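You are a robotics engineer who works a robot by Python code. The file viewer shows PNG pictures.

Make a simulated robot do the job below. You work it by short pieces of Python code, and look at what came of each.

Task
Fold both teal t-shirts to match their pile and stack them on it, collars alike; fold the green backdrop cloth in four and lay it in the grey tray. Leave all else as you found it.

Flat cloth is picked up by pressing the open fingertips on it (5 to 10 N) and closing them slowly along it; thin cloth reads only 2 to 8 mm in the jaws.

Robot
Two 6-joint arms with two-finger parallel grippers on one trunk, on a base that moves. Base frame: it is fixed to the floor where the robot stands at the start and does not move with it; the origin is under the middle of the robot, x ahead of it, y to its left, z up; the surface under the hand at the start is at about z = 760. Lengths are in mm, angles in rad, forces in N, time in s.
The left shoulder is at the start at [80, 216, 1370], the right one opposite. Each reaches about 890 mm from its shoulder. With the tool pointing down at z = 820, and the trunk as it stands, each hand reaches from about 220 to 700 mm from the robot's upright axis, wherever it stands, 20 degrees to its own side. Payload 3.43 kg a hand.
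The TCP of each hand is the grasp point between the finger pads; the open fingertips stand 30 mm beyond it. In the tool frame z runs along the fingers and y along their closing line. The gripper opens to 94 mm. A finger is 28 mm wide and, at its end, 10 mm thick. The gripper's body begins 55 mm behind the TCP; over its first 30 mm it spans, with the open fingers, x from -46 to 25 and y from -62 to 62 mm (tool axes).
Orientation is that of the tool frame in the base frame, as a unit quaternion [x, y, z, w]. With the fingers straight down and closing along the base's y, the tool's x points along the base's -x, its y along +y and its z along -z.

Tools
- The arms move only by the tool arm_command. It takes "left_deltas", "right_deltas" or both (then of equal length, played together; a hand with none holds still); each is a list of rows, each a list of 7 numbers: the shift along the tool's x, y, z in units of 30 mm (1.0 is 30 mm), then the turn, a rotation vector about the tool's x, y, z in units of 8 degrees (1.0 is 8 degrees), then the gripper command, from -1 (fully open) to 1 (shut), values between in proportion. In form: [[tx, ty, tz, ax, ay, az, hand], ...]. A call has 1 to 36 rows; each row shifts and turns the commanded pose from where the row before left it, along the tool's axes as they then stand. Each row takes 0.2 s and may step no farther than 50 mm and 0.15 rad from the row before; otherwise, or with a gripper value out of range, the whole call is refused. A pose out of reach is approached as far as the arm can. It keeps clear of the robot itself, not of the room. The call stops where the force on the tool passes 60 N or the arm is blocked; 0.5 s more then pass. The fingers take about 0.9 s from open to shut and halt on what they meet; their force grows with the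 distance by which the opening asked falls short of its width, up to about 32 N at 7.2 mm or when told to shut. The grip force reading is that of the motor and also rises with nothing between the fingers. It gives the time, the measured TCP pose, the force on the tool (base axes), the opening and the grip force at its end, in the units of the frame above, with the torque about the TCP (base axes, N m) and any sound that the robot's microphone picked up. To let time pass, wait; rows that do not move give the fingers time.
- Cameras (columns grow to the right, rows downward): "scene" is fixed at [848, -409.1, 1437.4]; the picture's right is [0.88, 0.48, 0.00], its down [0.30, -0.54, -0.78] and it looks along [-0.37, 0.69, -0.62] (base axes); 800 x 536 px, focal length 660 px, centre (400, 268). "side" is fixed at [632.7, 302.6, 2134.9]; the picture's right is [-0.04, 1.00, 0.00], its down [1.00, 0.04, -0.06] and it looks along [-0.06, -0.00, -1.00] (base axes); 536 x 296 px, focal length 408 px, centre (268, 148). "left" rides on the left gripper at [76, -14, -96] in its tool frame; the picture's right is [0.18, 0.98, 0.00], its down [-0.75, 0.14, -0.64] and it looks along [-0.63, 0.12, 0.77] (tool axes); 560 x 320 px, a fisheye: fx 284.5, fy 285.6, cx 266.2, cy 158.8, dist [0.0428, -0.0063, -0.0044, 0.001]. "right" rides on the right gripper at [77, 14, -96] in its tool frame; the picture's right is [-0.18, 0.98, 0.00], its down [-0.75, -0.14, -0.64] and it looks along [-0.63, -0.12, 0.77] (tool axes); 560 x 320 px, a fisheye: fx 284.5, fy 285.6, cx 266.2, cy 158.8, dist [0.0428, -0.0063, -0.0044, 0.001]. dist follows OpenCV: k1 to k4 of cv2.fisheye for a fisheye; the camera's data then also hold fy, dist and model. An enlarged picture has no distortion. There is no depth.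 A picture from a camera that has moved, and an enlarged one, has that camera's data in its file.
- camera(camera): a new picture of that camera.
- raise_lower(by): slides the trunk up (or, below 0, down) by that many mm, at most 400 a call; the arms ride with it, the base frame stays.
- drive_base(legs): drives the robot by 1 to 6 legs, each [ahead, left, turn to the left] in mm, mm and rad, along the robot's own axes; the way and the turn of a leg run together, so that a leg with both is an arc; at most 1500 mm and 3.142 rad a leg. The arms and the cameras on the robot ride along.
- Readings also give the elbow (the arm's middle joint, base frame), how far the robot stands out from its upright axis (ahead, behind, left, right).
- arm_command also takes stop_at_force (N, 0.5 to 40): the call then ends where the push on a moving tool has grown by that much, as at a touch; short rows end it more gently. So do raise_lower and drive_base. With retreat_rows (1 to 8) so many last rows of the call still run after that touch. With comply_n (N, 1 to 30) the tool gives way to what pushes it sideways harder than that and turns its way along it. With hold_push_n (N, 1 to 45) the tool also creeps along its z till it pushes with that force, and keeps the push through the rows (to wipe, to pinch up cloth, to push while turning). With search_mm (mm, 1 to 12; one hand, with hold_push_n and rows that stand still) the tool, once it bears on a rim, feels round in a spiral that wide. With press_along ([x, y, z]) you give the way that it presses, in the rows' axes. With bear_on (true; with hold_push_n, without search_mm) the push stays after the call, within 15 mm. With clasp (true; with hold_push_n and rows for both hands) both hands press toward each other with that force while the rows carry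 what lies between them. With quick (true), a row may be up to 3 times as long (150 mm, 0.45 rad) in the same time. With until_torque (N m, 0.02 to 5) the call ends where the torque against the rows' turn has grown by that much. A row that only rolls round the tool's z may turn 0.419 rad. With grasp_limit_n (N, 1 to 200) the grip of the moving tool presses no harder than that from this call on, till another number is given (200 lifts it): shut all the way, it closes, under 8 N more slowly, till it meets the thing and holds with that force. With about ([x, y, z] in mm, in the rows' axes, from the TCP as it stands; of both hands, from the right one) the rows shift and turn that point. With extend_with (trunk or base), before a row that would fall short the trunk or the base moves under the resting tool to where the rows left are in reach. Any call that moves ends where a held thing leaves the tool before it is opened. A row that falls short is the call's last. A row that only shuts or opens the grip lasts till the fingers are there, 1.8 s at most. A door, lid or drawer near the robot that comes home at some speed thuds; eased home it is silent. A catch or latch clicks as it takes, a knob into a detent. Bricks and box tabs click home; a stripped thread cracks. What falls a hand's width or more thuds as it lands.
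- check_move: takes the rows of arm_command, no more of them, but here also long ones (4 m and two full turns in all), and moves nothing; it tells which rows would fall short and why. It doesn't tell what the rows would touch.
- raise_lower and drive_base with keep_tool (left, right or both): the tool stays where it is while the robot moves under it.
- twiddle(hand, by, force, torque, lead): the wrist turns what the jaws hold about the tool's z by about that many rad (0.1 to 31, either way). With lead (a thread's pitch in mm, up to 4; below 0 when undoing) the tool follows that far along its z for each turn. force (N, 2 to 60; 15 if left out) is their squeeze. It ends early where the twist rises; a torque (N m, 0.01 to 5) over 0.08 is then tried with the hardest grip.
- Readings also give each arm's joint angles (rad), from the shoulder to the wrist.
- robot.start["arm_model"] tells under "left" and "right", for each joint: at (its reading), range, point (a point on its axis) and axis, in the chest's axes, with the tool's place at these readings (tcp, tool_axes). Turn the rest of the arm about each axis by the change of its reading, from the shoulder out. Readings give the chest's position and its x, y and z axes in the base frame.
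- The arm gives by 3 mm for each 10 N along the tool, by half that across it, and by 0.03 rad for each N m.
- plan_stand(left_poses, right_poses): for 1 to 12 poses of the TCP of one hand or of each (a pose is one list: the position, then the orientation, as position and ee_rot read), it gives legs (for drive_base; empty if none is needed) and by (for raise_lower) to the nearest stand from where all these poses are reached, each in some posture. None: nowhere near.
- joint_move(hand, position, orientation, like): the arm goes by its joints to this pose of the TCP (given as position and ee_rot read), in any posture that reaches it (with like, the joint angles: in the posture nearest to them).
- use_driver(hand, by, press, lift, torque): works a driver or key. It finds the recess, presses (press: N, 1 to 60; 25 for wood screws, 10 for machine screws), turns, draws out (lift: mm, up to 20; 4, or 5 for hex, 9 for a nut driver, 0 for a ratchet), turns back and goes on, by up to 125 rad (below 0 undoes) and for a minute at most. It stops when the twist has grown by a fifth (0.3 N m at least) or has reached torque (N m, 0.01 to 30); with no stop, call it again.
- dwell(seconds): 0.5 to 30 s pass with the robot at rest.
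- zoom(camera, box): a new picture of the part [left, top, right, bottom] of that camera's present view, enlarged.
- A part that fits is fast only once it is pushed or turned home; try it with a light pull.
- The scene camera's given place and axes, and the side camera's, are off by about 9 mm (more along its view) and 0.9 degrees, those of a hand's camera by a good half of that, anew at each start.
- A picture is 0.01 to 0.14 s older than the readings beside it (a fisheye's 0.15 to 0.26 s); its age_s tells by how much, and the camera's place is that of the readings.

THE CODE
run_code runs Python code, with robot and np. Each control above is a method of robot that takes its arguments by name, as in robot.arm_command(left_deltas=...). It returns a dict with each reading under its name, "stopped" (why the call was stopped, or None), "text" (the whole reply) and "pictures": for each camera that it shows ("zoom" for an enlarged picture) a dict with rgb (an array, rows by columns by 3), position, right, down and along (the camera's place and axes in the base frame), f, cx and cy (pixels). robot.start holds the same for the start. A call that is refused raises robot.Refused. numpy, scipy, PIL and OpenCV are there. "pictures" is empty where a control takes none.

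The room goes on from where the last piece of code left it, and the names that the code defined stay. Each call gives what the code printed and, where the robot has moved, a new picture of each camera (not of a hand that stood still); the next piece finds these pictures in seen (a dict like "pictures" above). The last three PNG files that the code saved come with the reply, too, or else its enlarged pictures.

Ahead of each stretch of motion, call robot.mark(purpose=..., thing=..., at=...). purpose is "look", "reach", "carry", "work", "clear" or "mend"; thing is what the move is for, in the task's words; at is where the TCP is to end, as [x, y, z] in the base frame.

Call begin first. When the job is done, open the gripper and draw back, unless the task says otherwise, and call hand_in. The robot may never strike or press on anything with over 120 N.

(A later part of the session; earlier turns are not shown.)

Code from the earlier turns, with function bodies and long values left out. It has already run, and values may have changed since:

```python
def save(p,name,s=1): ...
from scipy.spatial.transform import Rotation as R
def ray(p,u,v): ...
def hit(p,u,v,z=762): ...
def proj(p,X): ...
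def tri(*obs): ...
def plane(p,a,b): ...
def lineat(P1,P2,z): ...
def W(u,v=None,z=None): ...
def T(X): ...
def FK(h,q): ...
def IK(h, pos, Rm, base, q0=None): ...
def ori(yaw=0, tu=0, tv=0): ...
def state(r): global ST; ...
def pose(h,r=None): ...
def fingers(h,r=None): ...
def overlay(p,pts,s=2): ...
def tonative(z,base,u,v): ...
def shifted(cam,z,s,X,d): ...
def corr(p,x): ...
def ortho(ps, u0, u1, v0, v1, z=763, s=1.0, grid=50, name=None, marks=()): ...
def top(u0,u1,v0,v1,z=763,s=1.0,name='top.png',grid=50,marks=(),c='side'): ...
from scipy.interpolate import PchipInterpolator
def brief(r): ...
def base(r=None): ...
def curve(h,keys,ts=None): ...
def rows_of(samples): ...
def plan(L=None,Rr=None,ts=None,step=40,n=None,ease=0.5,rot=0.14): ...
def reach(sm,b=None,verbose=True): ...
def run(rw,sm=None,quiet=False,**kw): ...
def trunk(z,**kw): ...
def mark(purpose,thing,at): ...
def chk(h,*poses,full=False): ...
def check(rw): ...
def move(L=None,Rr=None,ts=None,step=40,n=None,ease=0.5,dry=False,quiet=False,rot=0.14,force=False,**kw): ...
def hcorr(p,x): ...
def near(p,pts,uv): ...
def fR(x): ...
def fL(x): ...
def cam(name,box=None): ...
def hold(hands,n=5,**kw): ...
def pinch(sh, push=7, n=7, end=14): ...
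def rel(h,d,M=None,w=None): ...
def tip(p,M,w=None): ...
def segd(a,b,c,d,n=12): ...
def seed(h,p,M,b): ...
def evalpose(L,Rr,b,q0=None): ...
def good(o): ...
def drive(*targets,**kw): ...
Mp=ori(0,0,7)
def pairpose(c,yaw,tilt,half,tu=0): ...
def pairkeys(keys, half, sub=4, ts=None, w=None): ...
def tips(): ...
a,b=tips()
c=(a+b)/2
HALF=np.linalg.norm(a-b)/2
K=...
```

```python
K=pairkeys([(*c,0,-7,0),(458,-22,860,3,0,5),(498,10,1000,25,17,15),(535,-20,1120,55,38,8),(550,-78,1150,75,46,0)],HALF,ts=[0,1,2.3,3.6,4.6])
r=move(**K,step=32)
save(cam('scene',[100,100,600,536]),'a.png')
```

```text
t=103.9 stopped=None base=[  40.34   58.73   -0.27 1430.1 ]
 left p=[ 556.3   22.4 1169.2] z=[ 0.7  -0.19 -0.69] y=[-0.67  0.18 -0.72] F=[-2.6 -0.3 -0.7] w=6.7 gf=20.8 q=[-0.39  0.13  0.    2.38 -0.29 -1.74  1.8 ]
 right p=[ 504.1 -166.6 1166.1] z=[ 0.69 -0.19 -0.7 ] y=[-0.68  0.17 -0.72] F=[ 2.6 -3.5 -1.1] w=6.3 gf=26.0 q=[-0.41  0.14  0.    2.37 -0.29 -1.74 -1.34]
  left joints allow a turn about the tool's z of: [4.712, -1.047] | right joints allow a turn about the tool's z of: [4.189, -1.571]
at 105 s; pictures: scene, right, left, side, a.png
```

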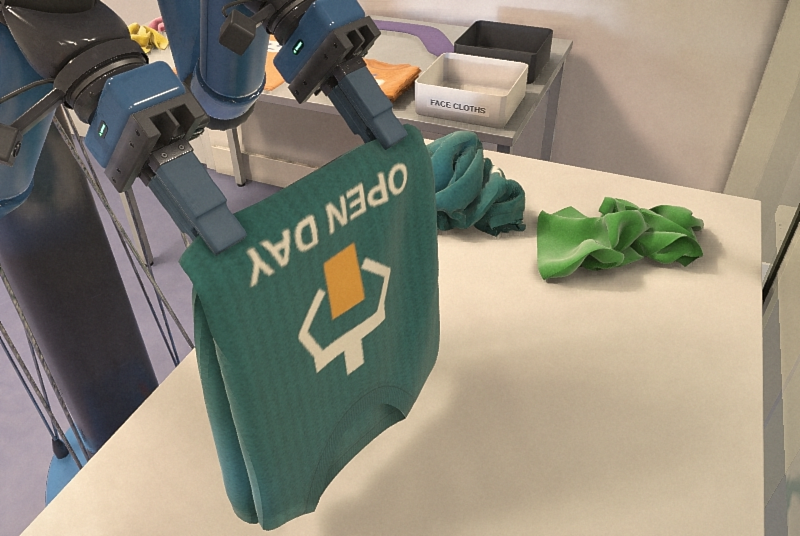

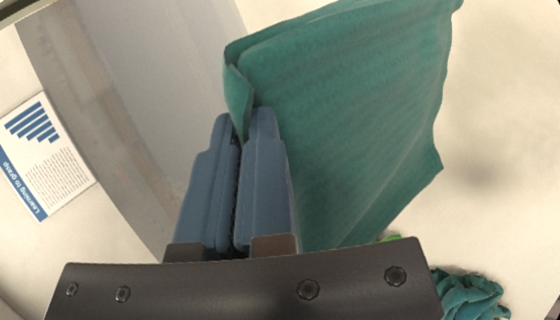

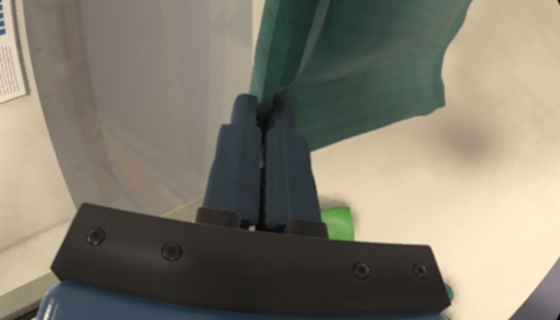

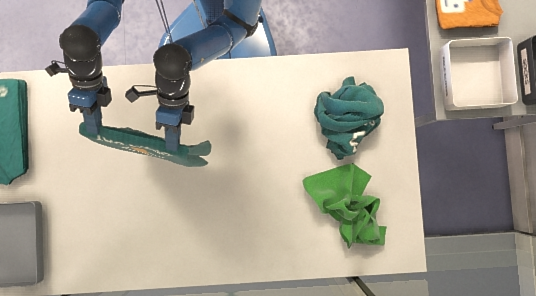

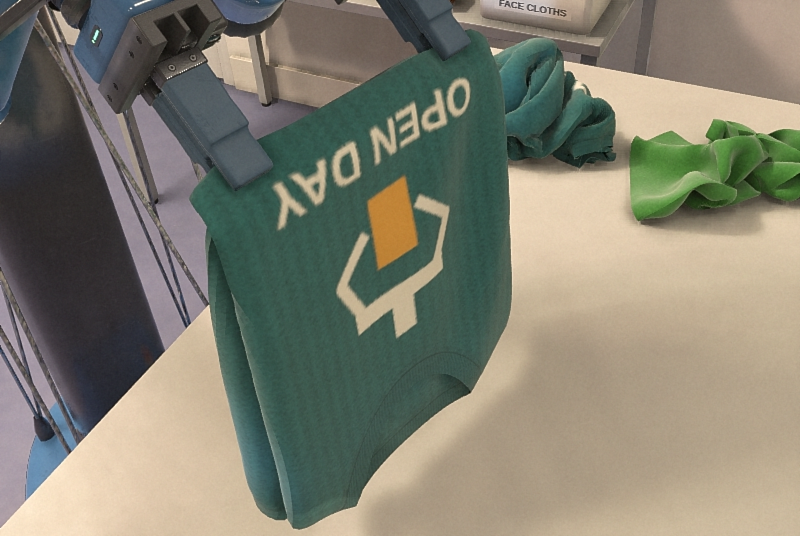

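```python
s1=cam('scene',[100,100,600,536]); pr=cam('right'); pl=cam('left'); s2=cam('side',[60,100,240,200]); save(s2,'a.png',2)
a,b=tips(); print(a,b)
X,e=tri((pr,443,168),(pl,445,105)); print('hem left corner',T(X),e)
X,e=tri((pr,460,6),(s1,258,513)); print('hem right corner',T(X),e)
n=np.array([np.cos(np.radians(-15)),np.sin(np.radians(-15)),0]); c=(a+b)/2
for nm,q in dict(colL=(471,393),colR=(357,506),shR=(297,528),foldR=(191,195),foldL=(482,32)).items():
    o,d=ray(s1,*q); o=T(o); d=T(d)
    print(nm,[np.round(o+d*((c+n*k-o)@n)/(d@n)) for k in(10,25,40)])
```

```text
[ 577.11   16.79 1148.37] [ 524.87 -172.24 1145.18]
hem left corner [541.75  64.51 839.73] [2.7, 2.7]
hem right corner [ 493.7  -188.34  805.18] [18.3, 18.3]
colL [array([589.,  26., 747.]), array([599.,   3., 778.]), array([608., -20., 808.])]
colR [array([ 544., -142.,  755.]), array([ 556., -157.,  785.]), array([ 567., -173.,  815.])]
shR [array([ 527., -206.,  807.]), array([ 539., -218.,  835.]), array([ 551., -231.,  863.])]
foldR [array([ 523., -220., 1168.]), array([ 536., -232., 1180.]), array([ 548., -243., 1193.])]
foldL [array([ 593.,   39., 1162.]), array([ 602.,   15., 1174.]), array([ 611.,   -8., 1186.])]
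at 106 s; pictures: a.png
```

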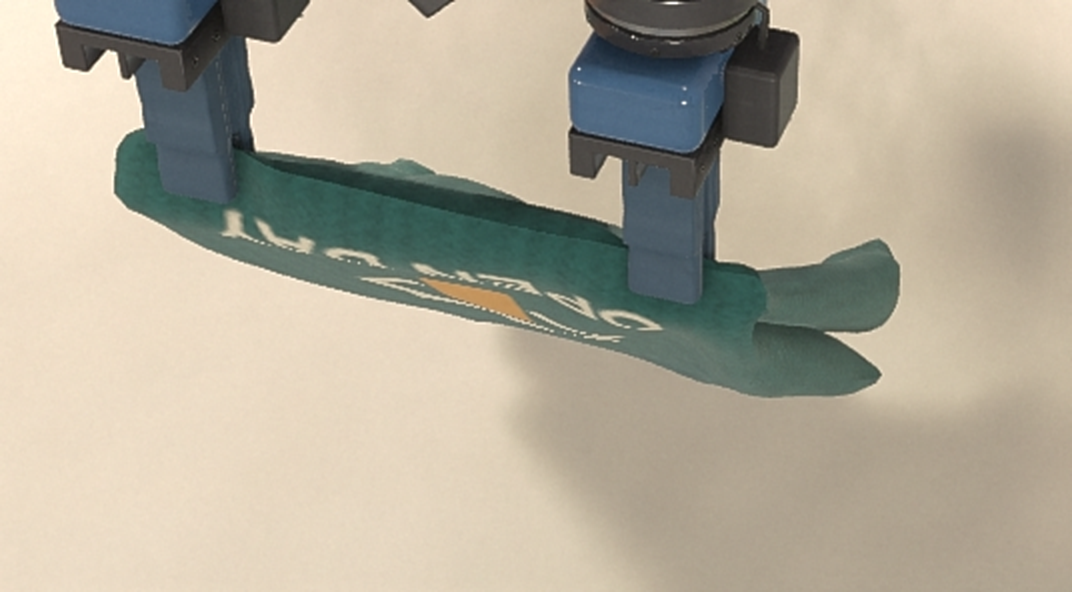

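```python
trunk(1465)
drive((-130,-689,0))
save(cam('left'),'a.png',2); save(cam('right'),'b.png',2)
```

```text
t=107.2 stopped=None base=[  40.34   58.73   -0.27 1464.5 ]
 left p=[ 556.8   22.3 1203.2] z=[ 0.69 -0.18 -0.7 ] y=[-0.67  0.18 -0.72] F=[-2.2 -0.8 -1.8] w=6.7 gf=20.4 q=[-0.39  0.14  0.    2.38 -0.28 -1.75  1.8 ]
 right p=[ 504.7 -166.3 1200.4] z=[ 0.69 -0.19 -0.7 ] y=[-0.67  0.18 -0.72] F=[ 4.6 -3.3 -1. ] w=6.3 gf=25.5 q=[-0.41  0.14  0.    2.37 -0.29 -1.74 -1.34]
t=112.2 stopped=None base=[-126.97 -673.11   -0.01 1464.5 ]
 left p=[ 375.8 -579.4 1203.7] z=[ 0.72  0.   -0.7 ] y=[-0.7   0.   -0.72] F=[-2.3 -0.6 -0.7] w=6.7 gf=20.4 q=[-0.39  0.14  0.    2.38 -0.29 -1.75  1.8 ]
 right p=[ 374.5 -774.5 1200.7] z=[ 0.72  0.   -0.7 ] y=[-0.7  -0.   -0.72] F=[ 4.1 -2.4 -1.8] w=6.3 gf=25.5 q=[-0.41  0.14  0.    2.37 -0.29 -1.74 -1.34]
at 113 s; pictures: scene, right, left, side, a.png, b.png
```

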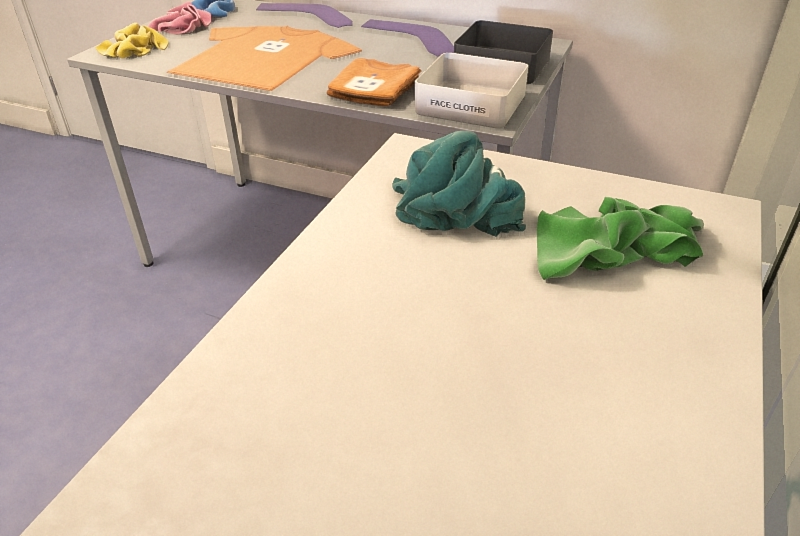

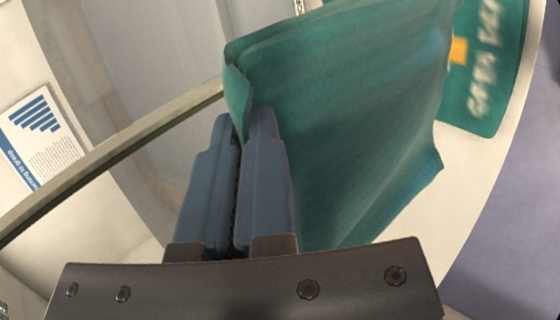

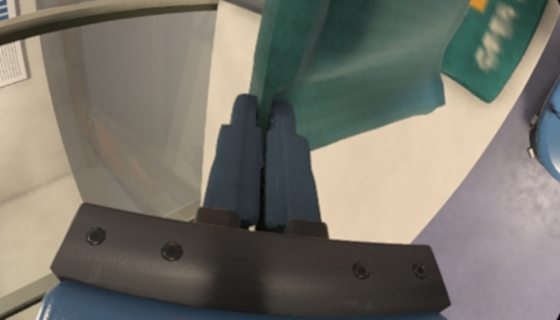

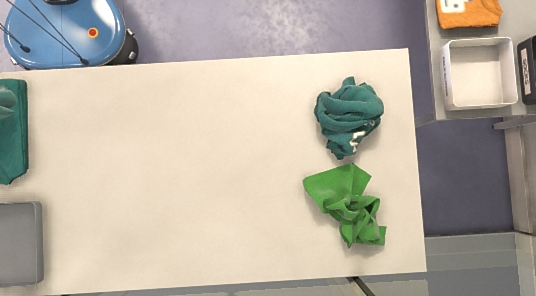

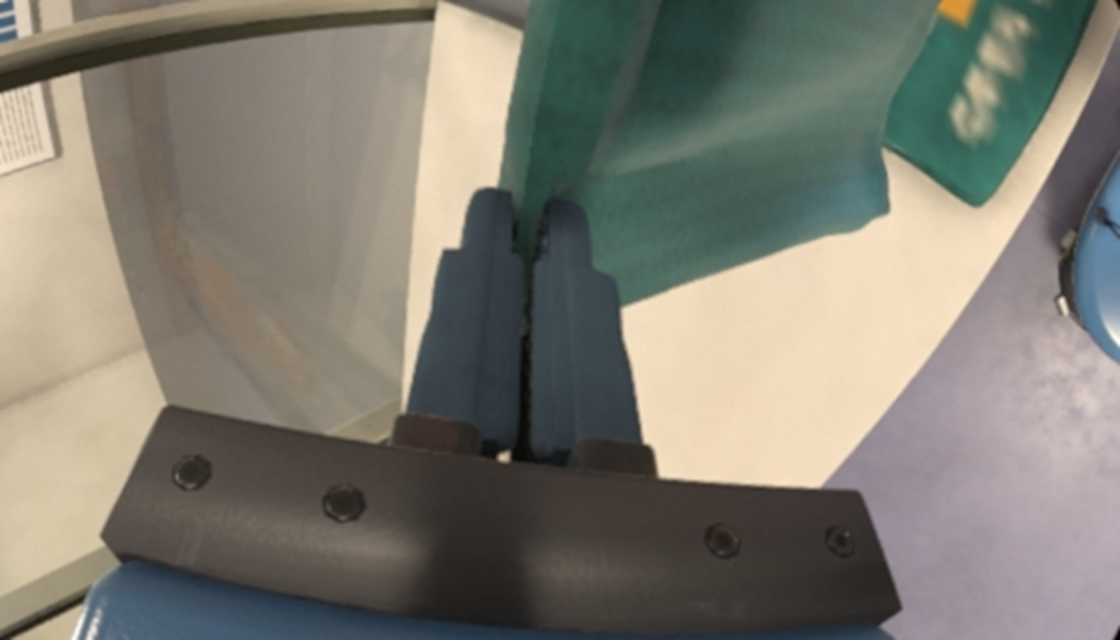

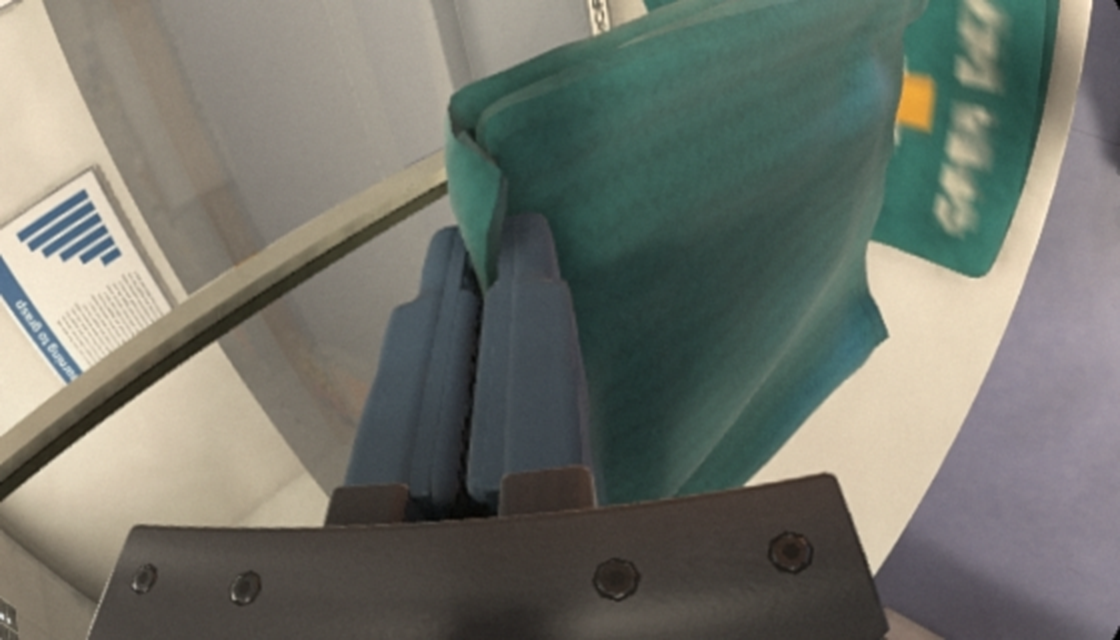

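```python
pr=cam('right'); pl=cam('left')
print('print',T(hit(pr,917/2,103/2,800)),'corner',T(hit(pr,980/2,277/2,785)),T(hit(pl,978/2,206/2,785)))
a,b=tips(); c=(a+b)/2; print(c)
VC=-690
K=pairkeys([(*c,89.7,46,0),(590,VC,1178,90,44,0),(655,VC,1150,90,42,0),(642,VC,1112,90,42,0),(605,VC,1088,90,42,0)],HALF,ts=[0,2,3.2,4.2,5.2])
r=move(**K,n=20,ease=0.3)
save(cam('right',[280,0,560,200]),'a.png',1.5); save(cam('left',[280,0,560,200]),'b.png',1.5); save(cam('side',[0,70,110,210]),'c.png',2)
```

```text
print [ 377.85 -701.93  800.  ] corner [ 298.33 -564.83  785.  ] [ 292.13 -556.27  785.  ]
[ 396.68 -676.88 1181.28]
t=117.8 stopped=None base=[-126.93 -672.71   -0.01 1464.5 ]
 left p=[ 584.8 -590.4 1110.7] z=[ 0.67 -0.   -0.74] y=[-0.74 -0.   -0.67] F=[-1.4 -1.2 -0.7] w=6.5 gf=21.1 q=[-0.25  0.51  0.    1.48 -0.18 -1.28  1.81]
 right p=[ 584.7 -785.9 1111.1] z=[ 0.67 -0.   -0.74] y=[-0.74  0.   -0.67] F=[ 2.3 -2.2 -1.8] w=6.3 gf=25.3 q=[-0.22  0.51  0.    1.49 -0.15 -1.28 -1.37]
  left joints allow a turn about the tool's z of: [4.712, -1.047] | right joints allow a turn about the tool's z of: [4.363, -1.571]
at 119 s; pictures: scene, right, left, side, a.png, b.png, c.png
```

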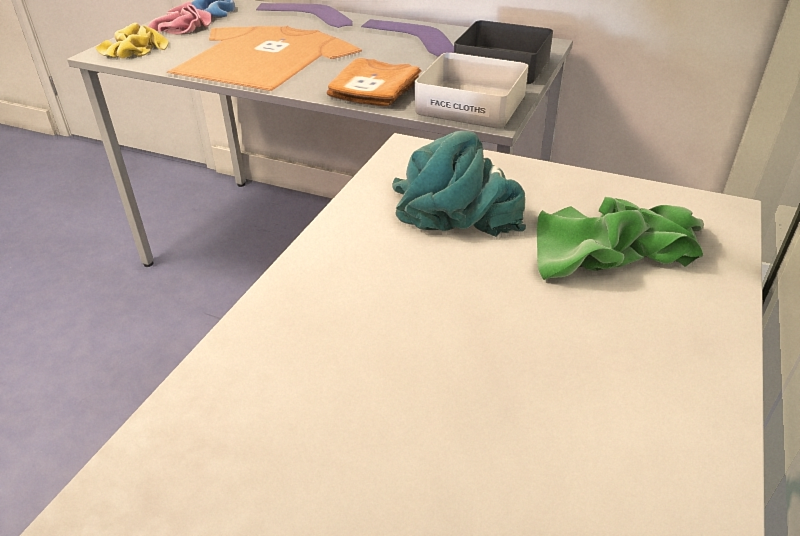

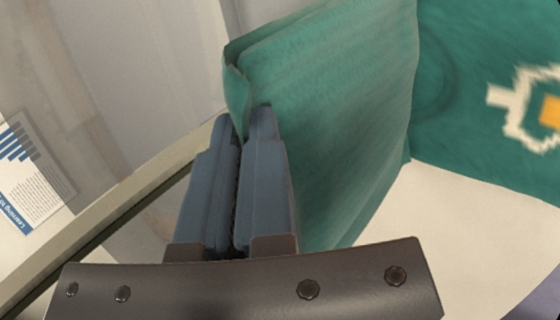

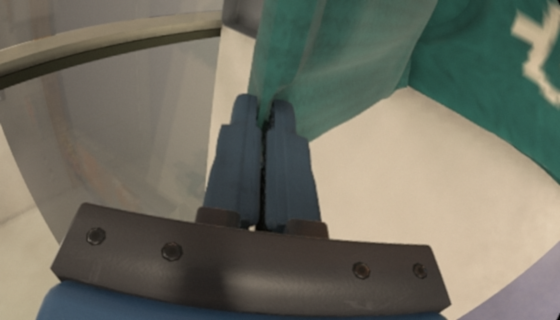

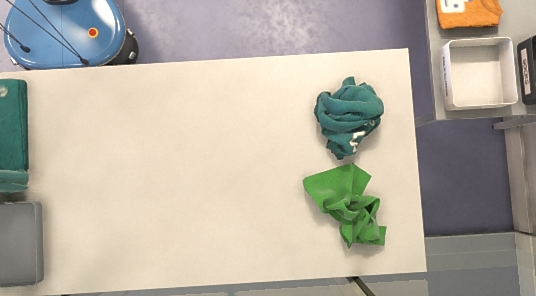

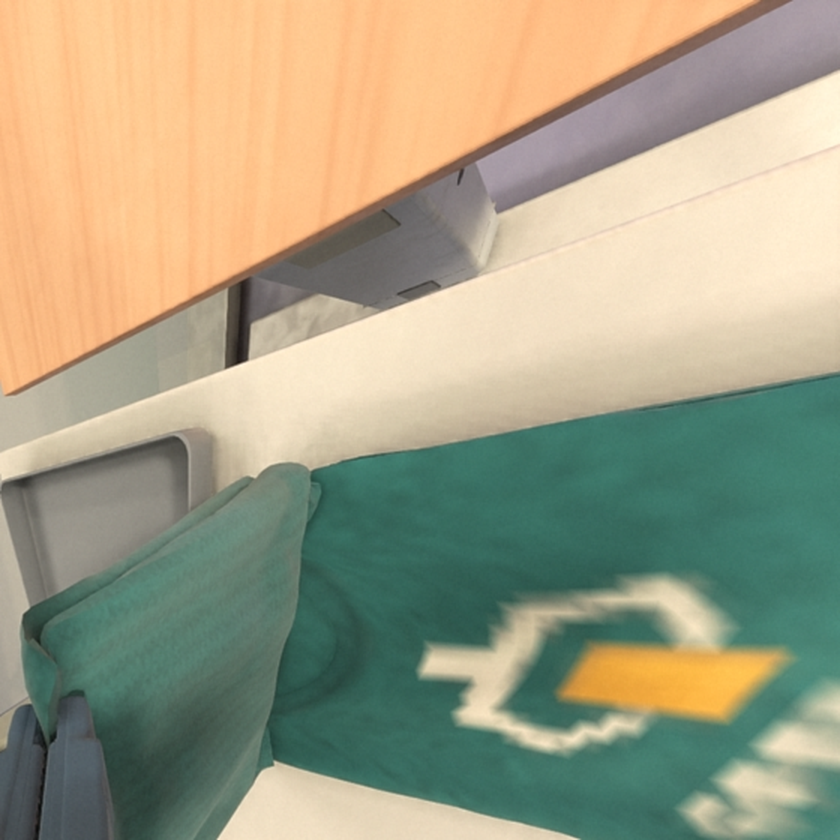

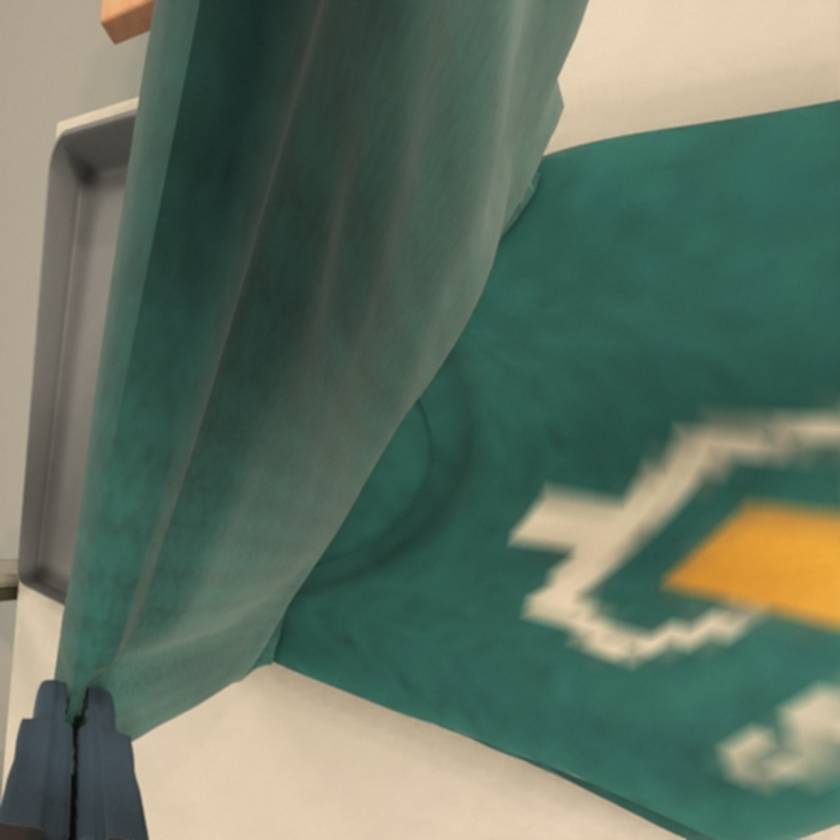

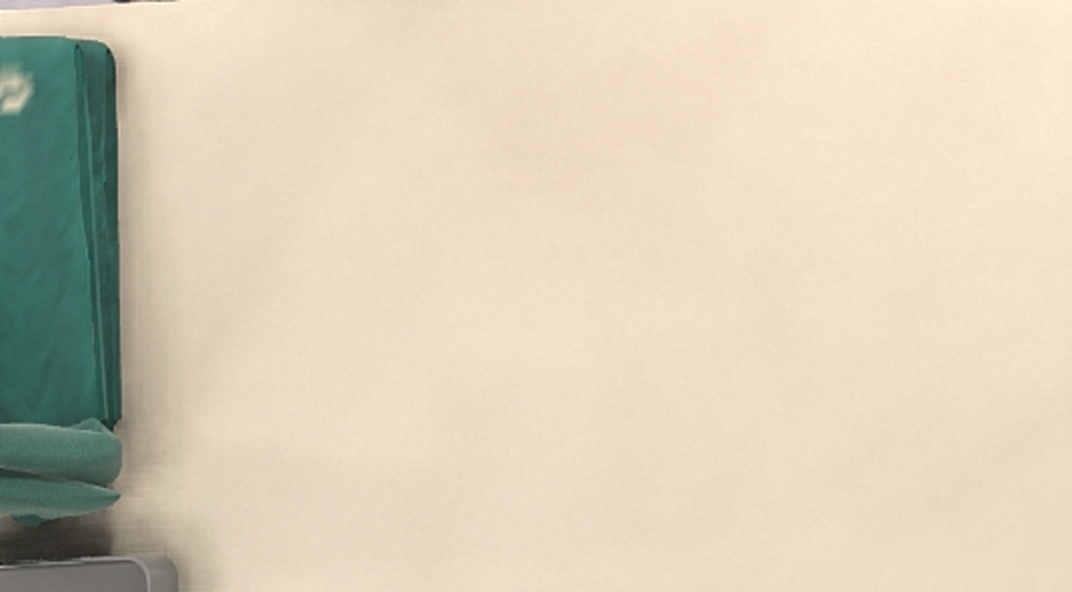

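```python
q=cam('right',[280,0,560,200])
for a in((330,463),(560,425),(835,375),(275,765),(560,835)): print(a,T(hit(q,a[0]/1.5,a[1]/1.5,797)))
print('hem corner R',T(hit(q,321/1.5,490/1.5,800)),'L',T(hit(q,272/1.5,762/1.5,800)))
save(cam('right',[385,0,455,70]),'a.png',1.5); save(cam('right',[380,110,450,180]),'b.png',1.5); save(cam('side',[0,150,50,205]),'c.png',2)
```

```text
(330, 463) [ 599.62 -833.55  797.  ]
(560, 425) [ 494.47 -832.73  797.  ]
(835, 375) [ 423.11 -833.66  797.  ]
(275, 765) [ 595.95 -552.95  797.  ]
(560, 835) [ 384.25 -567.43  797.  ]
hem corner R [ 601.35 -818.71  800.  ] L [ 599.   -558.58  800.  ]
at 119 s; pictures: a.png, b.png, c.png
```

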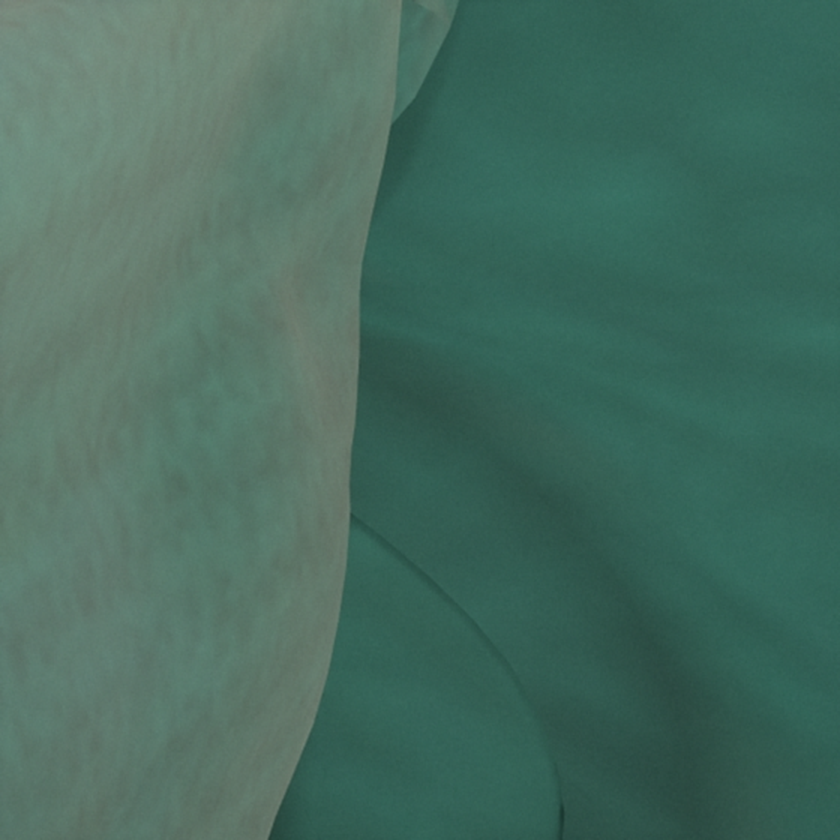

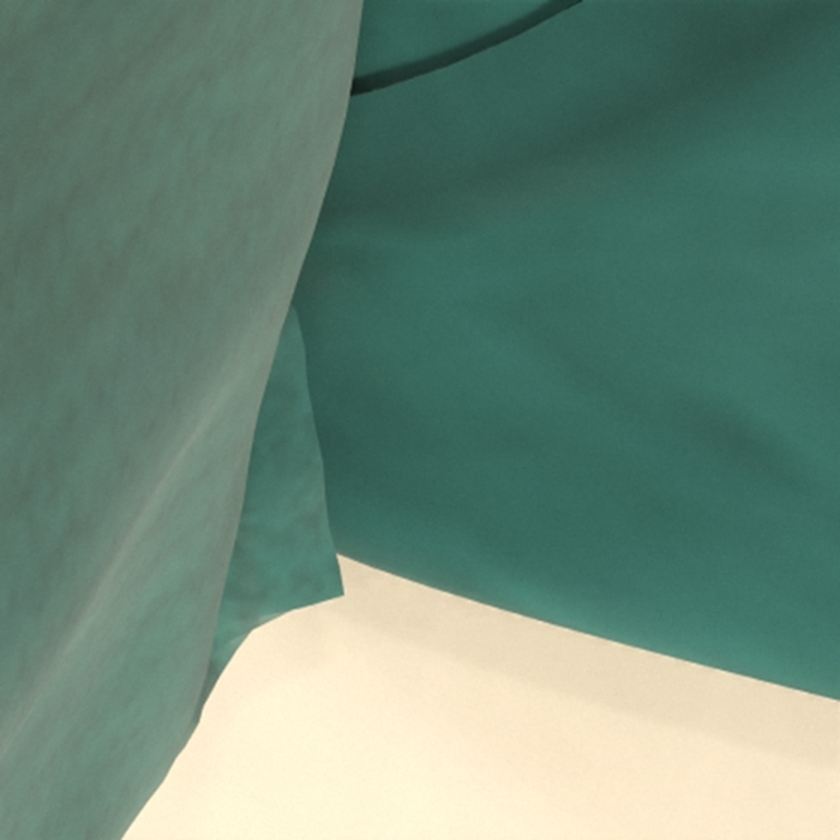

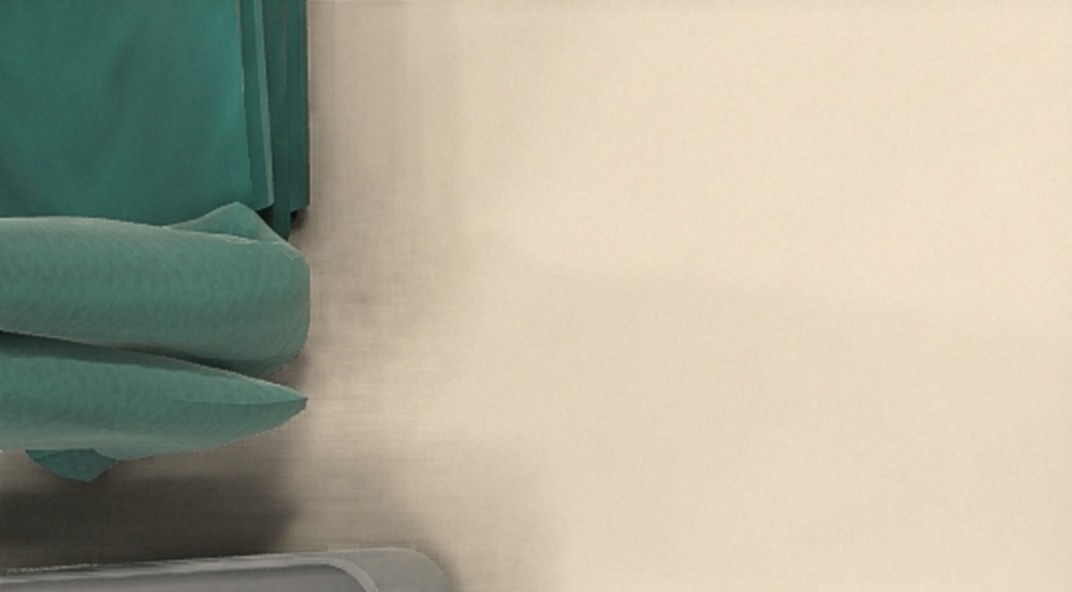

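```python
a,b=tips(); c=(a+b)/2; VC=-694
K=pairkeys([(*c,90,42,0),(560,-692,1060,90,43,0),(480,VC,988,90,48,0),(400,VC,907,90,55,0),(340,VC,845,90,62,0)],HALF,ts=[0,0.8,2,3.2,4.2])
r=move(**K,n=18,ease=0.3)
save(cam('right',[180,0,560,200]),'a.png',1.5); save(cam('left',[180,0,560,200]),'b.png',1.5); save(cam('side',[0,60,110,210]),'c.png',2)
```

```text
check: 18 left hand would fall short: row 18 (row 18: joint 6 at its end (1 is at the shoulder); short by 5.0 mm and 0.017 rad; another posture of the arm reaches the last pose; with extend_with the robot looks for a place from which the rows are in reach)
 reach left n 18 err [0 0 0 0 0 0 0 0 0 0 0 0 0 0 0 0 0 0 6] elbow zmin 1100 q [-0.63 -0.27  0.    1.49 -1.16 -0.6   3.  ]
 reach right n 18 err 0 elbow zmin 1100 q [-0.5  -0.31  0.    1.5  -1.23 -0.46 -0.13]
Traceback (most recent call last):
  File "code51", line 3, in <module>
    r=move(**K,n=18,ease=0.3)
  File "code12", line 17, in move
    if not ok and not force: raise Exception('not in reach')
                             ^^^^^^^^^^^^^^^^^^^^^^^^^^^^^^^
Exception: not in reach
at 119 s; pictures: scene, side
```

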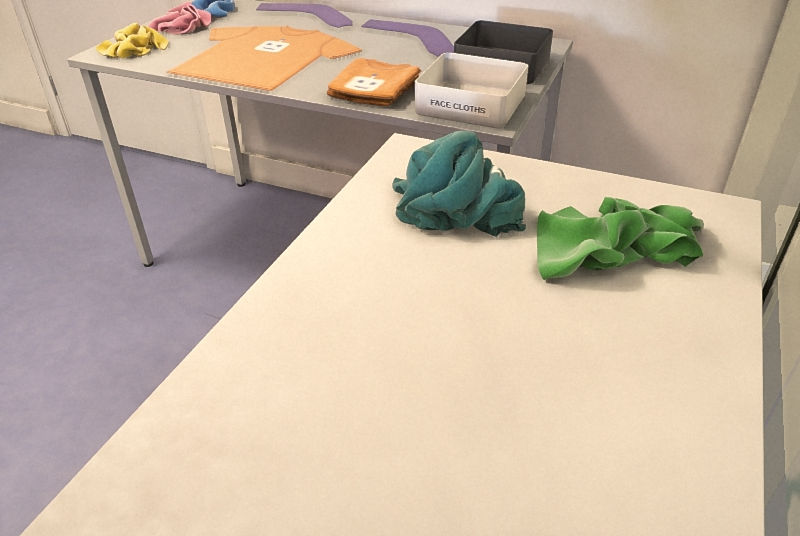

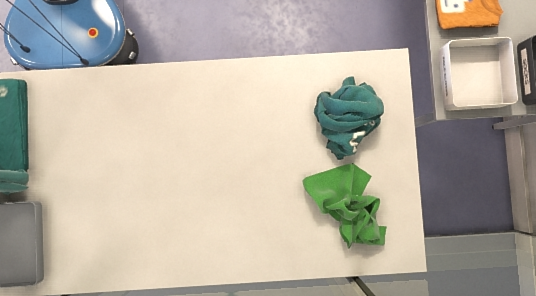

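```python
for tl in (42,46,50,54):
    K=pairkeys([(*c,90,42,0),(560,-692,1060,90,43,0),(480,VC,988,90,tl,0),(400,VC,907,90,tl,0),(340,VC,845,90,tl,0),(318,VC,818,90,tl,0),(275,VC,835,90,tl-6,0)],HALF,ts=[0,0.8,2,3.2,4.2,4.8,5.5])
    print(tl); move(**K,n=22,ease=0.3,dry=True)
```

```text
42
check: 22 every row is in reach
 reach left n 22 err 0 elbow zmin 1100 q [-0.64 -0.32  0.    1.74 -0.45 -0.95  2.4 ]
 reach right n 22 err 0 elbow zmin 1100 q [-0.49 -0.37  0.    1.78 -0.36 -0.87 -0.93]
46
check: 22 every row is in reach
 reach left n 22 err 0 elbow zmin 1100 q [-0.67 -0.34  0.    1.73 -0.55 -0.89  2.5 ]
 reach right n 22 err 0 elbow zmin 1100 q [-0.52 -0.39  0.    1.76 -0.46 -0.79 -0.83]
50
check: 22 every row is in reach
 reach left n 22 err 0 elbow zmin 1100 q [-0.71 -0.36  0.    1.7  -0.67 -0.84  2.62]
 reach right n 22 err 0 elbow zmin 1100 q [-0.56 -0.41  0.    1.73 -0.58 -0.72 -0.71]
54
check: 22 every row is in reach
 reach left n 22 err 0 elbow zmin 1100 q [-0.75 -0.37  0.    1.67 -0.8  -0.8   2.76]
 reach right n 22 err 0 elbow zmin 1100 q [-0.59 -0.42  0.    1.7  -0.72 -0.66 -0.56]
at 119 s; pictures: scene, side
```

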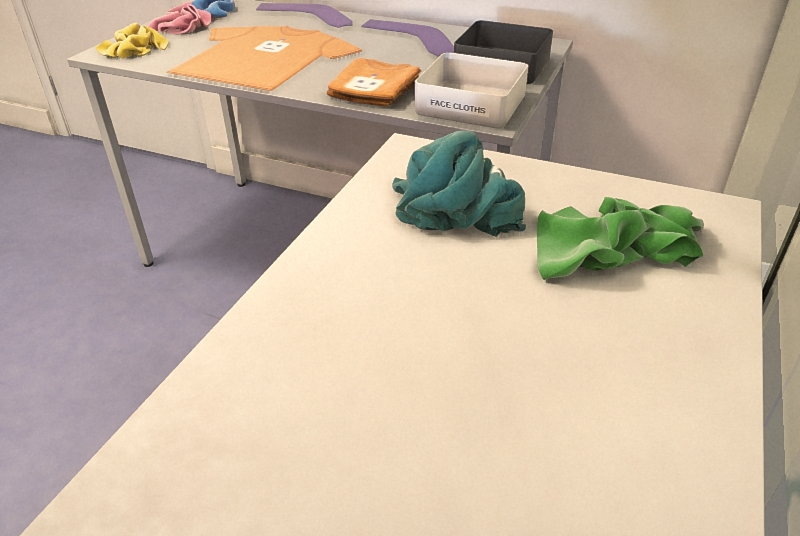

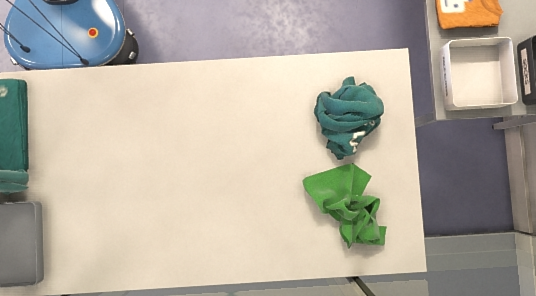

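```python
K=pairkeys([(*c,90,42,0),(560,-692,1060,90,43,0),(480,VC,988,90,46,0),(400,VC,907,90,49,0),(335,VC,842,90,51,0)],HALF,ts=[0,0.8,2,3.2,4.2])
r=move(**K,n=18,ease=0.3)
save(cam('right',[180,0,560,200]),'a.png',1.5); save(cam('left',[180,0,560,200]),'b.png',1.5); save(cam('side',[0,60,110,210]),'c.png',2)
```

```text
t=123.2 stopped=None base=[-126.93 -672.71   -0.01 1464.5 ]
 left p=[ 310.9 -596.7  862.1] z=[ 0.77 -0.   -0.64] y=[-0.64 -0.   -0.77] F=[-1.7 -0.7 -0.1] w=6.5 gf=20.5 q=[-0.58 -0.26  0.    1.59 -0.74 -0.68  2.59]
 right p=[ 311.2 -792.7  861.2] z=[ 0.77  0.   -0.63] y=[-0.63  0.   -0.77] F=[ 6.4 -3.1 -0.4] w=6.3 gf=25.6 q=[-0.45 -0.29  0.    1.61 -0.65 -0.58 -0.71]
  left joints allow a turn about the tool's z of: [5.585, -0.349] | right joints allow a turn about the tool's z of: [3.665, -2.269]
at 126 s; pictures: scene, right, left, side, a.png, b.png, c.png
```

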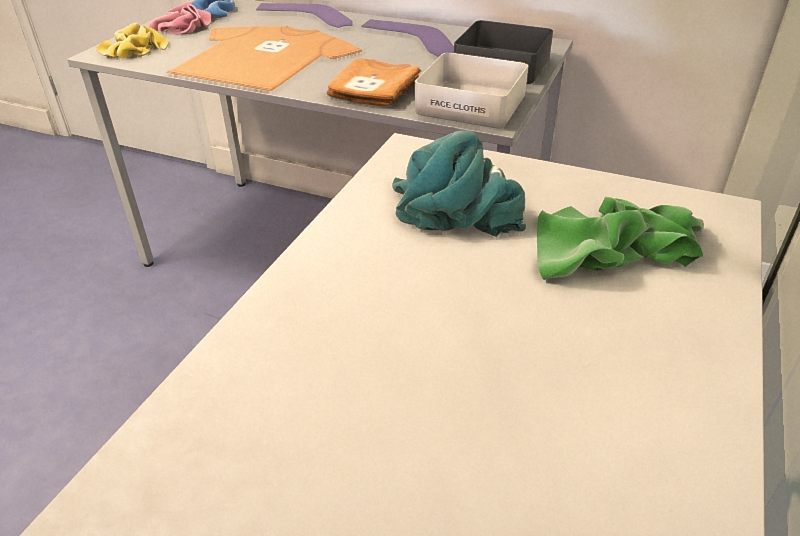

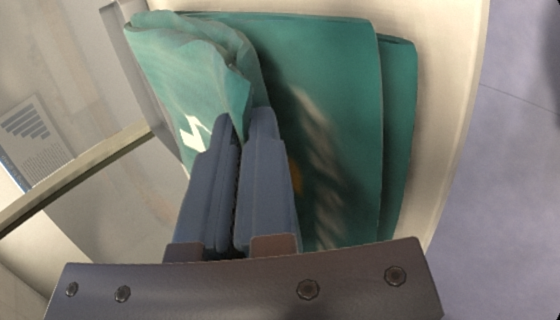

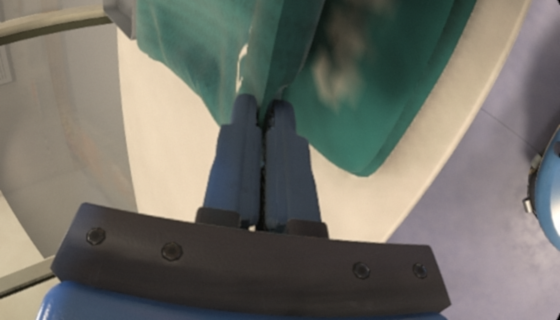

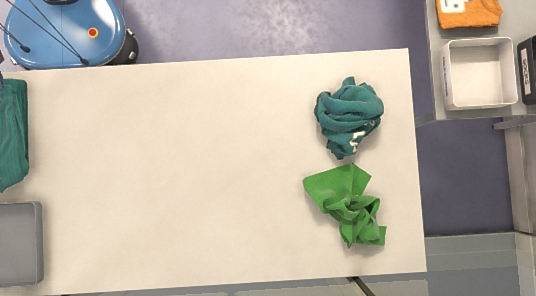

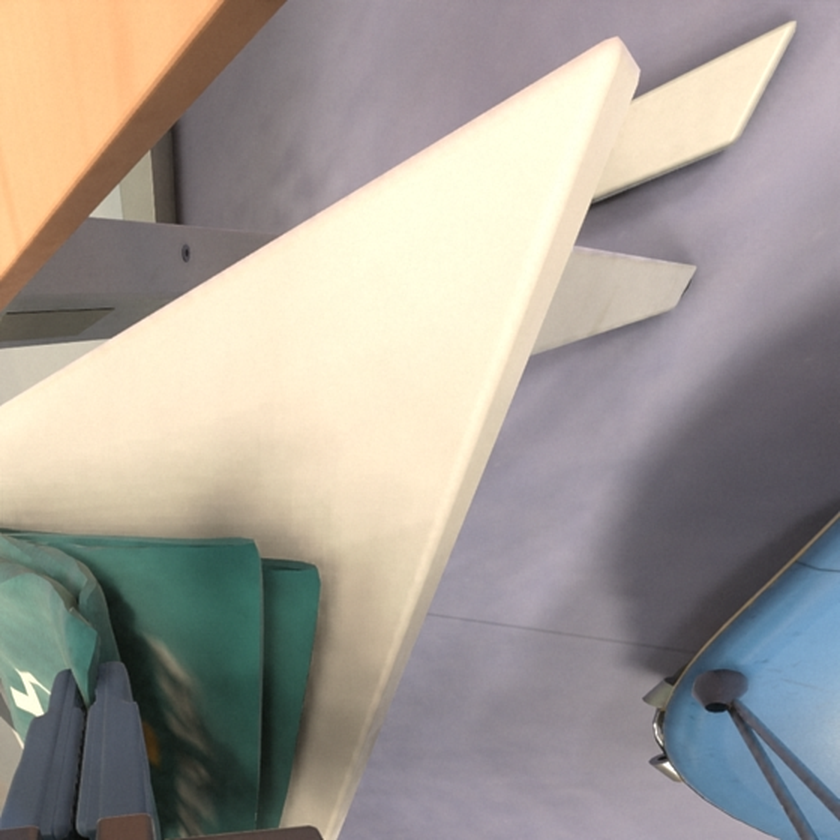

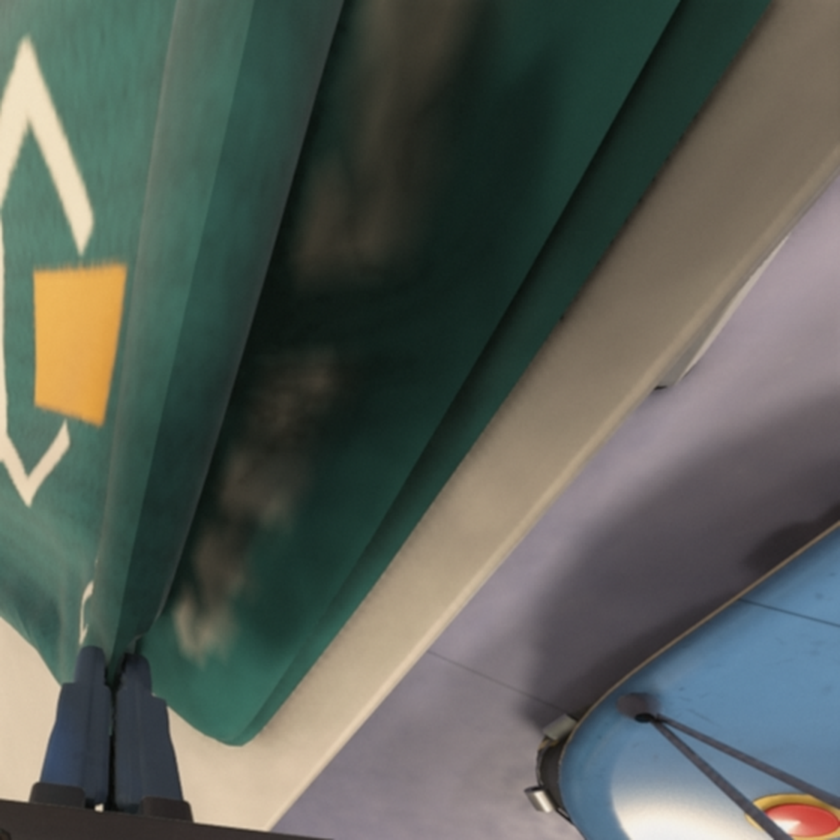

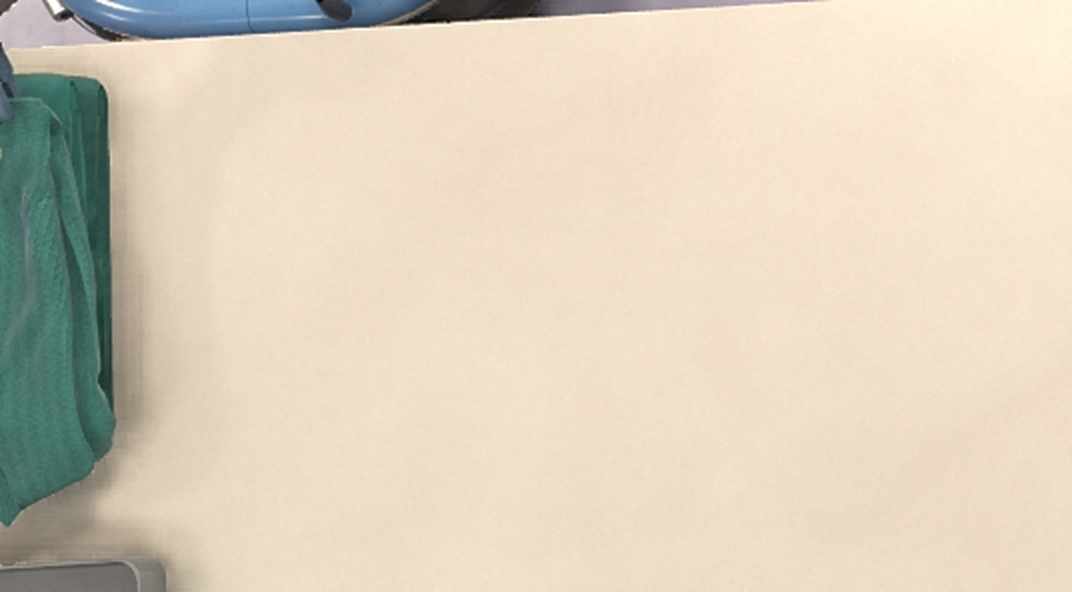

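```python
q=cam('right',[180,0,560,200])
print('leg foot',T(hit(q,688/1.5,285/1.5,0)),'table corner',T(hit(q,617/1.5,38/1.5,760)),'desk foot',T(hit(q,795/1.5,22/1.5,20)),T(hit(q,738/1.5,143/1.5,20)))
print('pile near corners',T(hit(q,255/1.5,540/1.5,797)),T(hit(q,318/1.5,566/1.5,775)))
a,b=tips(); c=(a+b)/2
K=pairkeys([(*c,90,51,0),(318,VC,830,90,52,0),(304,VC,819,90,52,0)],HALF,sub=2)
r=move(**K,n=5,ease=0.3)
o=top(230,720,-680,-450,z=815,s=2)
```

```text
leg foot [ 281.73 -883.21    0.  ] table corner [ 260.32 -901.7   760.  ] desk foot [  302.46 -1035.17    20.  ] [ 298.79 -976.23   20.  ]
pile near corners [ 295.03 -838.31  797.  ] [ 285.29 -824.67  775.  ]
t=131.9 stopped=None base=[-126.93 -672.71   -0.01 1464.5 ]
 left p=[ 280.4 -597.2  837.3] z=[ 0.79  0.   -0.61] y=[-0.61  0.   -0.79] F=[-2.3 -1.4  0.2] w=6.5 gf=20.5 q=[-0.68 -0.29  0.    1.51 -0.94 -0.67  2.86]
 right p=[ 280.9 -792.1  837.5] z=[ 0.79  0.   -0.62] y=[-0.62 -0.01 -0.79] F=[ 4.2 -2.6  0.3] w=6.5 gf=26.9 q=[-0.53 -0.34  0.    1.55 -0.86 -0.54 -0.46]
  left joints allow a turn about the tool's z of: [5.76, -0.175] | right joints allow a turn about the tool's z of: [3.316, -2.443]
at 134 s; pictures: scene, right, left, side, top.png
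```

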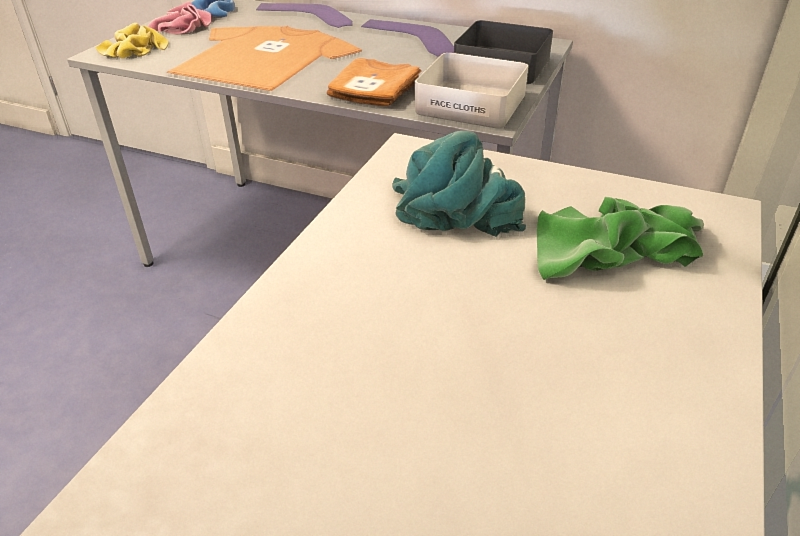

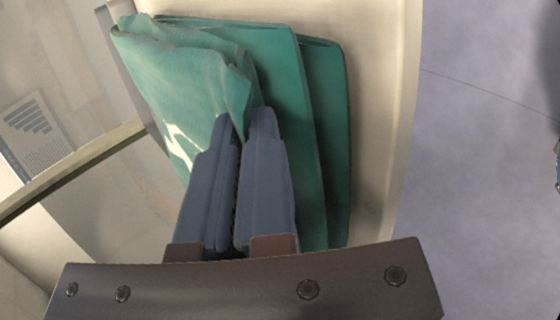

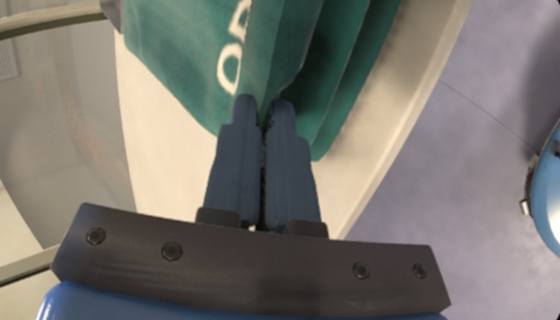

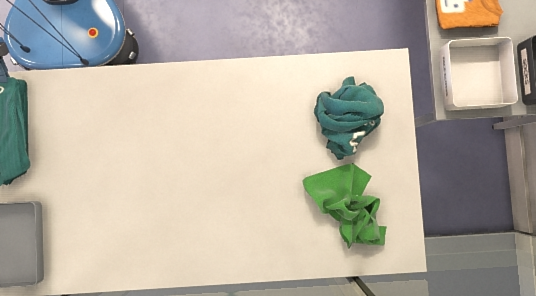

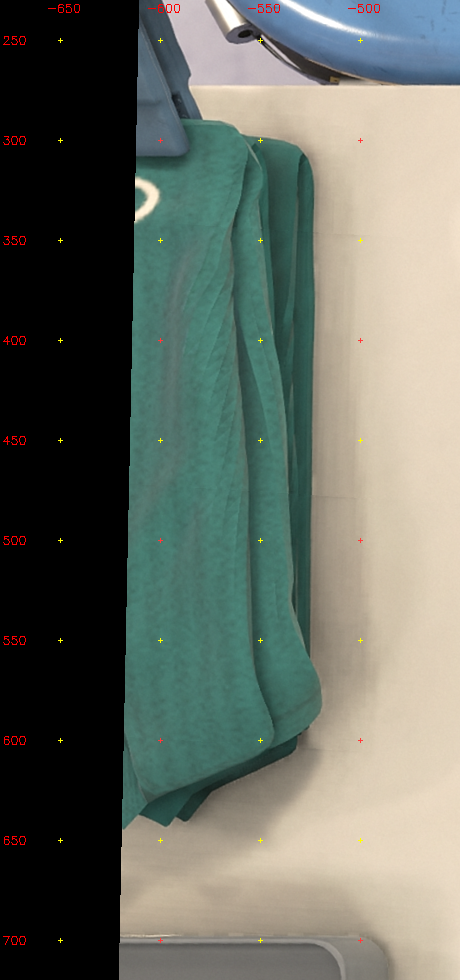

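```python
mark('clear','folded teal t-shirt on the pile',[270,-694,930])
a,b=tips(); c=(a+b)/2
K=pairkeys([(*c,90,52,0),(302,VC,819,90,52,0),(280,VC,824,90,48,0),(262,VC,850,90,38,0),(290,VC,930,90,25,0)],HALF,sub=2,ts=[0,1,2,3,4.5],w=24)
r=move(**K,n=12,ease=0.1)
save(cam('right',[140,0,500,200]),'a.png',1.5); save(cam('left',[140,0,500,200]),'b.png',1.5)
o=top(230,720,-680,-450,z=815,s=2)
```

```text
t=138.4 stopped=None base=[-126.93 -672.71   -0.01 1464.5 ]
 left p=[ 277.2 -596.3  956. ] z=[ 0.43  0.   -0.9 ] y=[-0.9   0.   -0.43] F=[-2.   0.2 -0.4] w=23.6 gf=0.0 q=[-0.51 -0.22  0.    2.03 -0.22 -1.42  2.08]
 right p=[ 276.7 -791.   956.9] z=[ 0.43 -0.   -0.9 ] y=[-0.9   0.   -0.43] F=[ 2.1 -1.4 -0.1] w=24.3 gf=0.1 q=[-0.4  -0.25  0.    2.06 -0.17 -1.4  -1.18]
  left joints allow a turn about the tool's z of: [5.061, -0.873] | right joints allow a turn about the tool's z of: [4.189, -1.745]
at 138 s; pictures: scene, right, left, side, a.png, b.png, top.png
```

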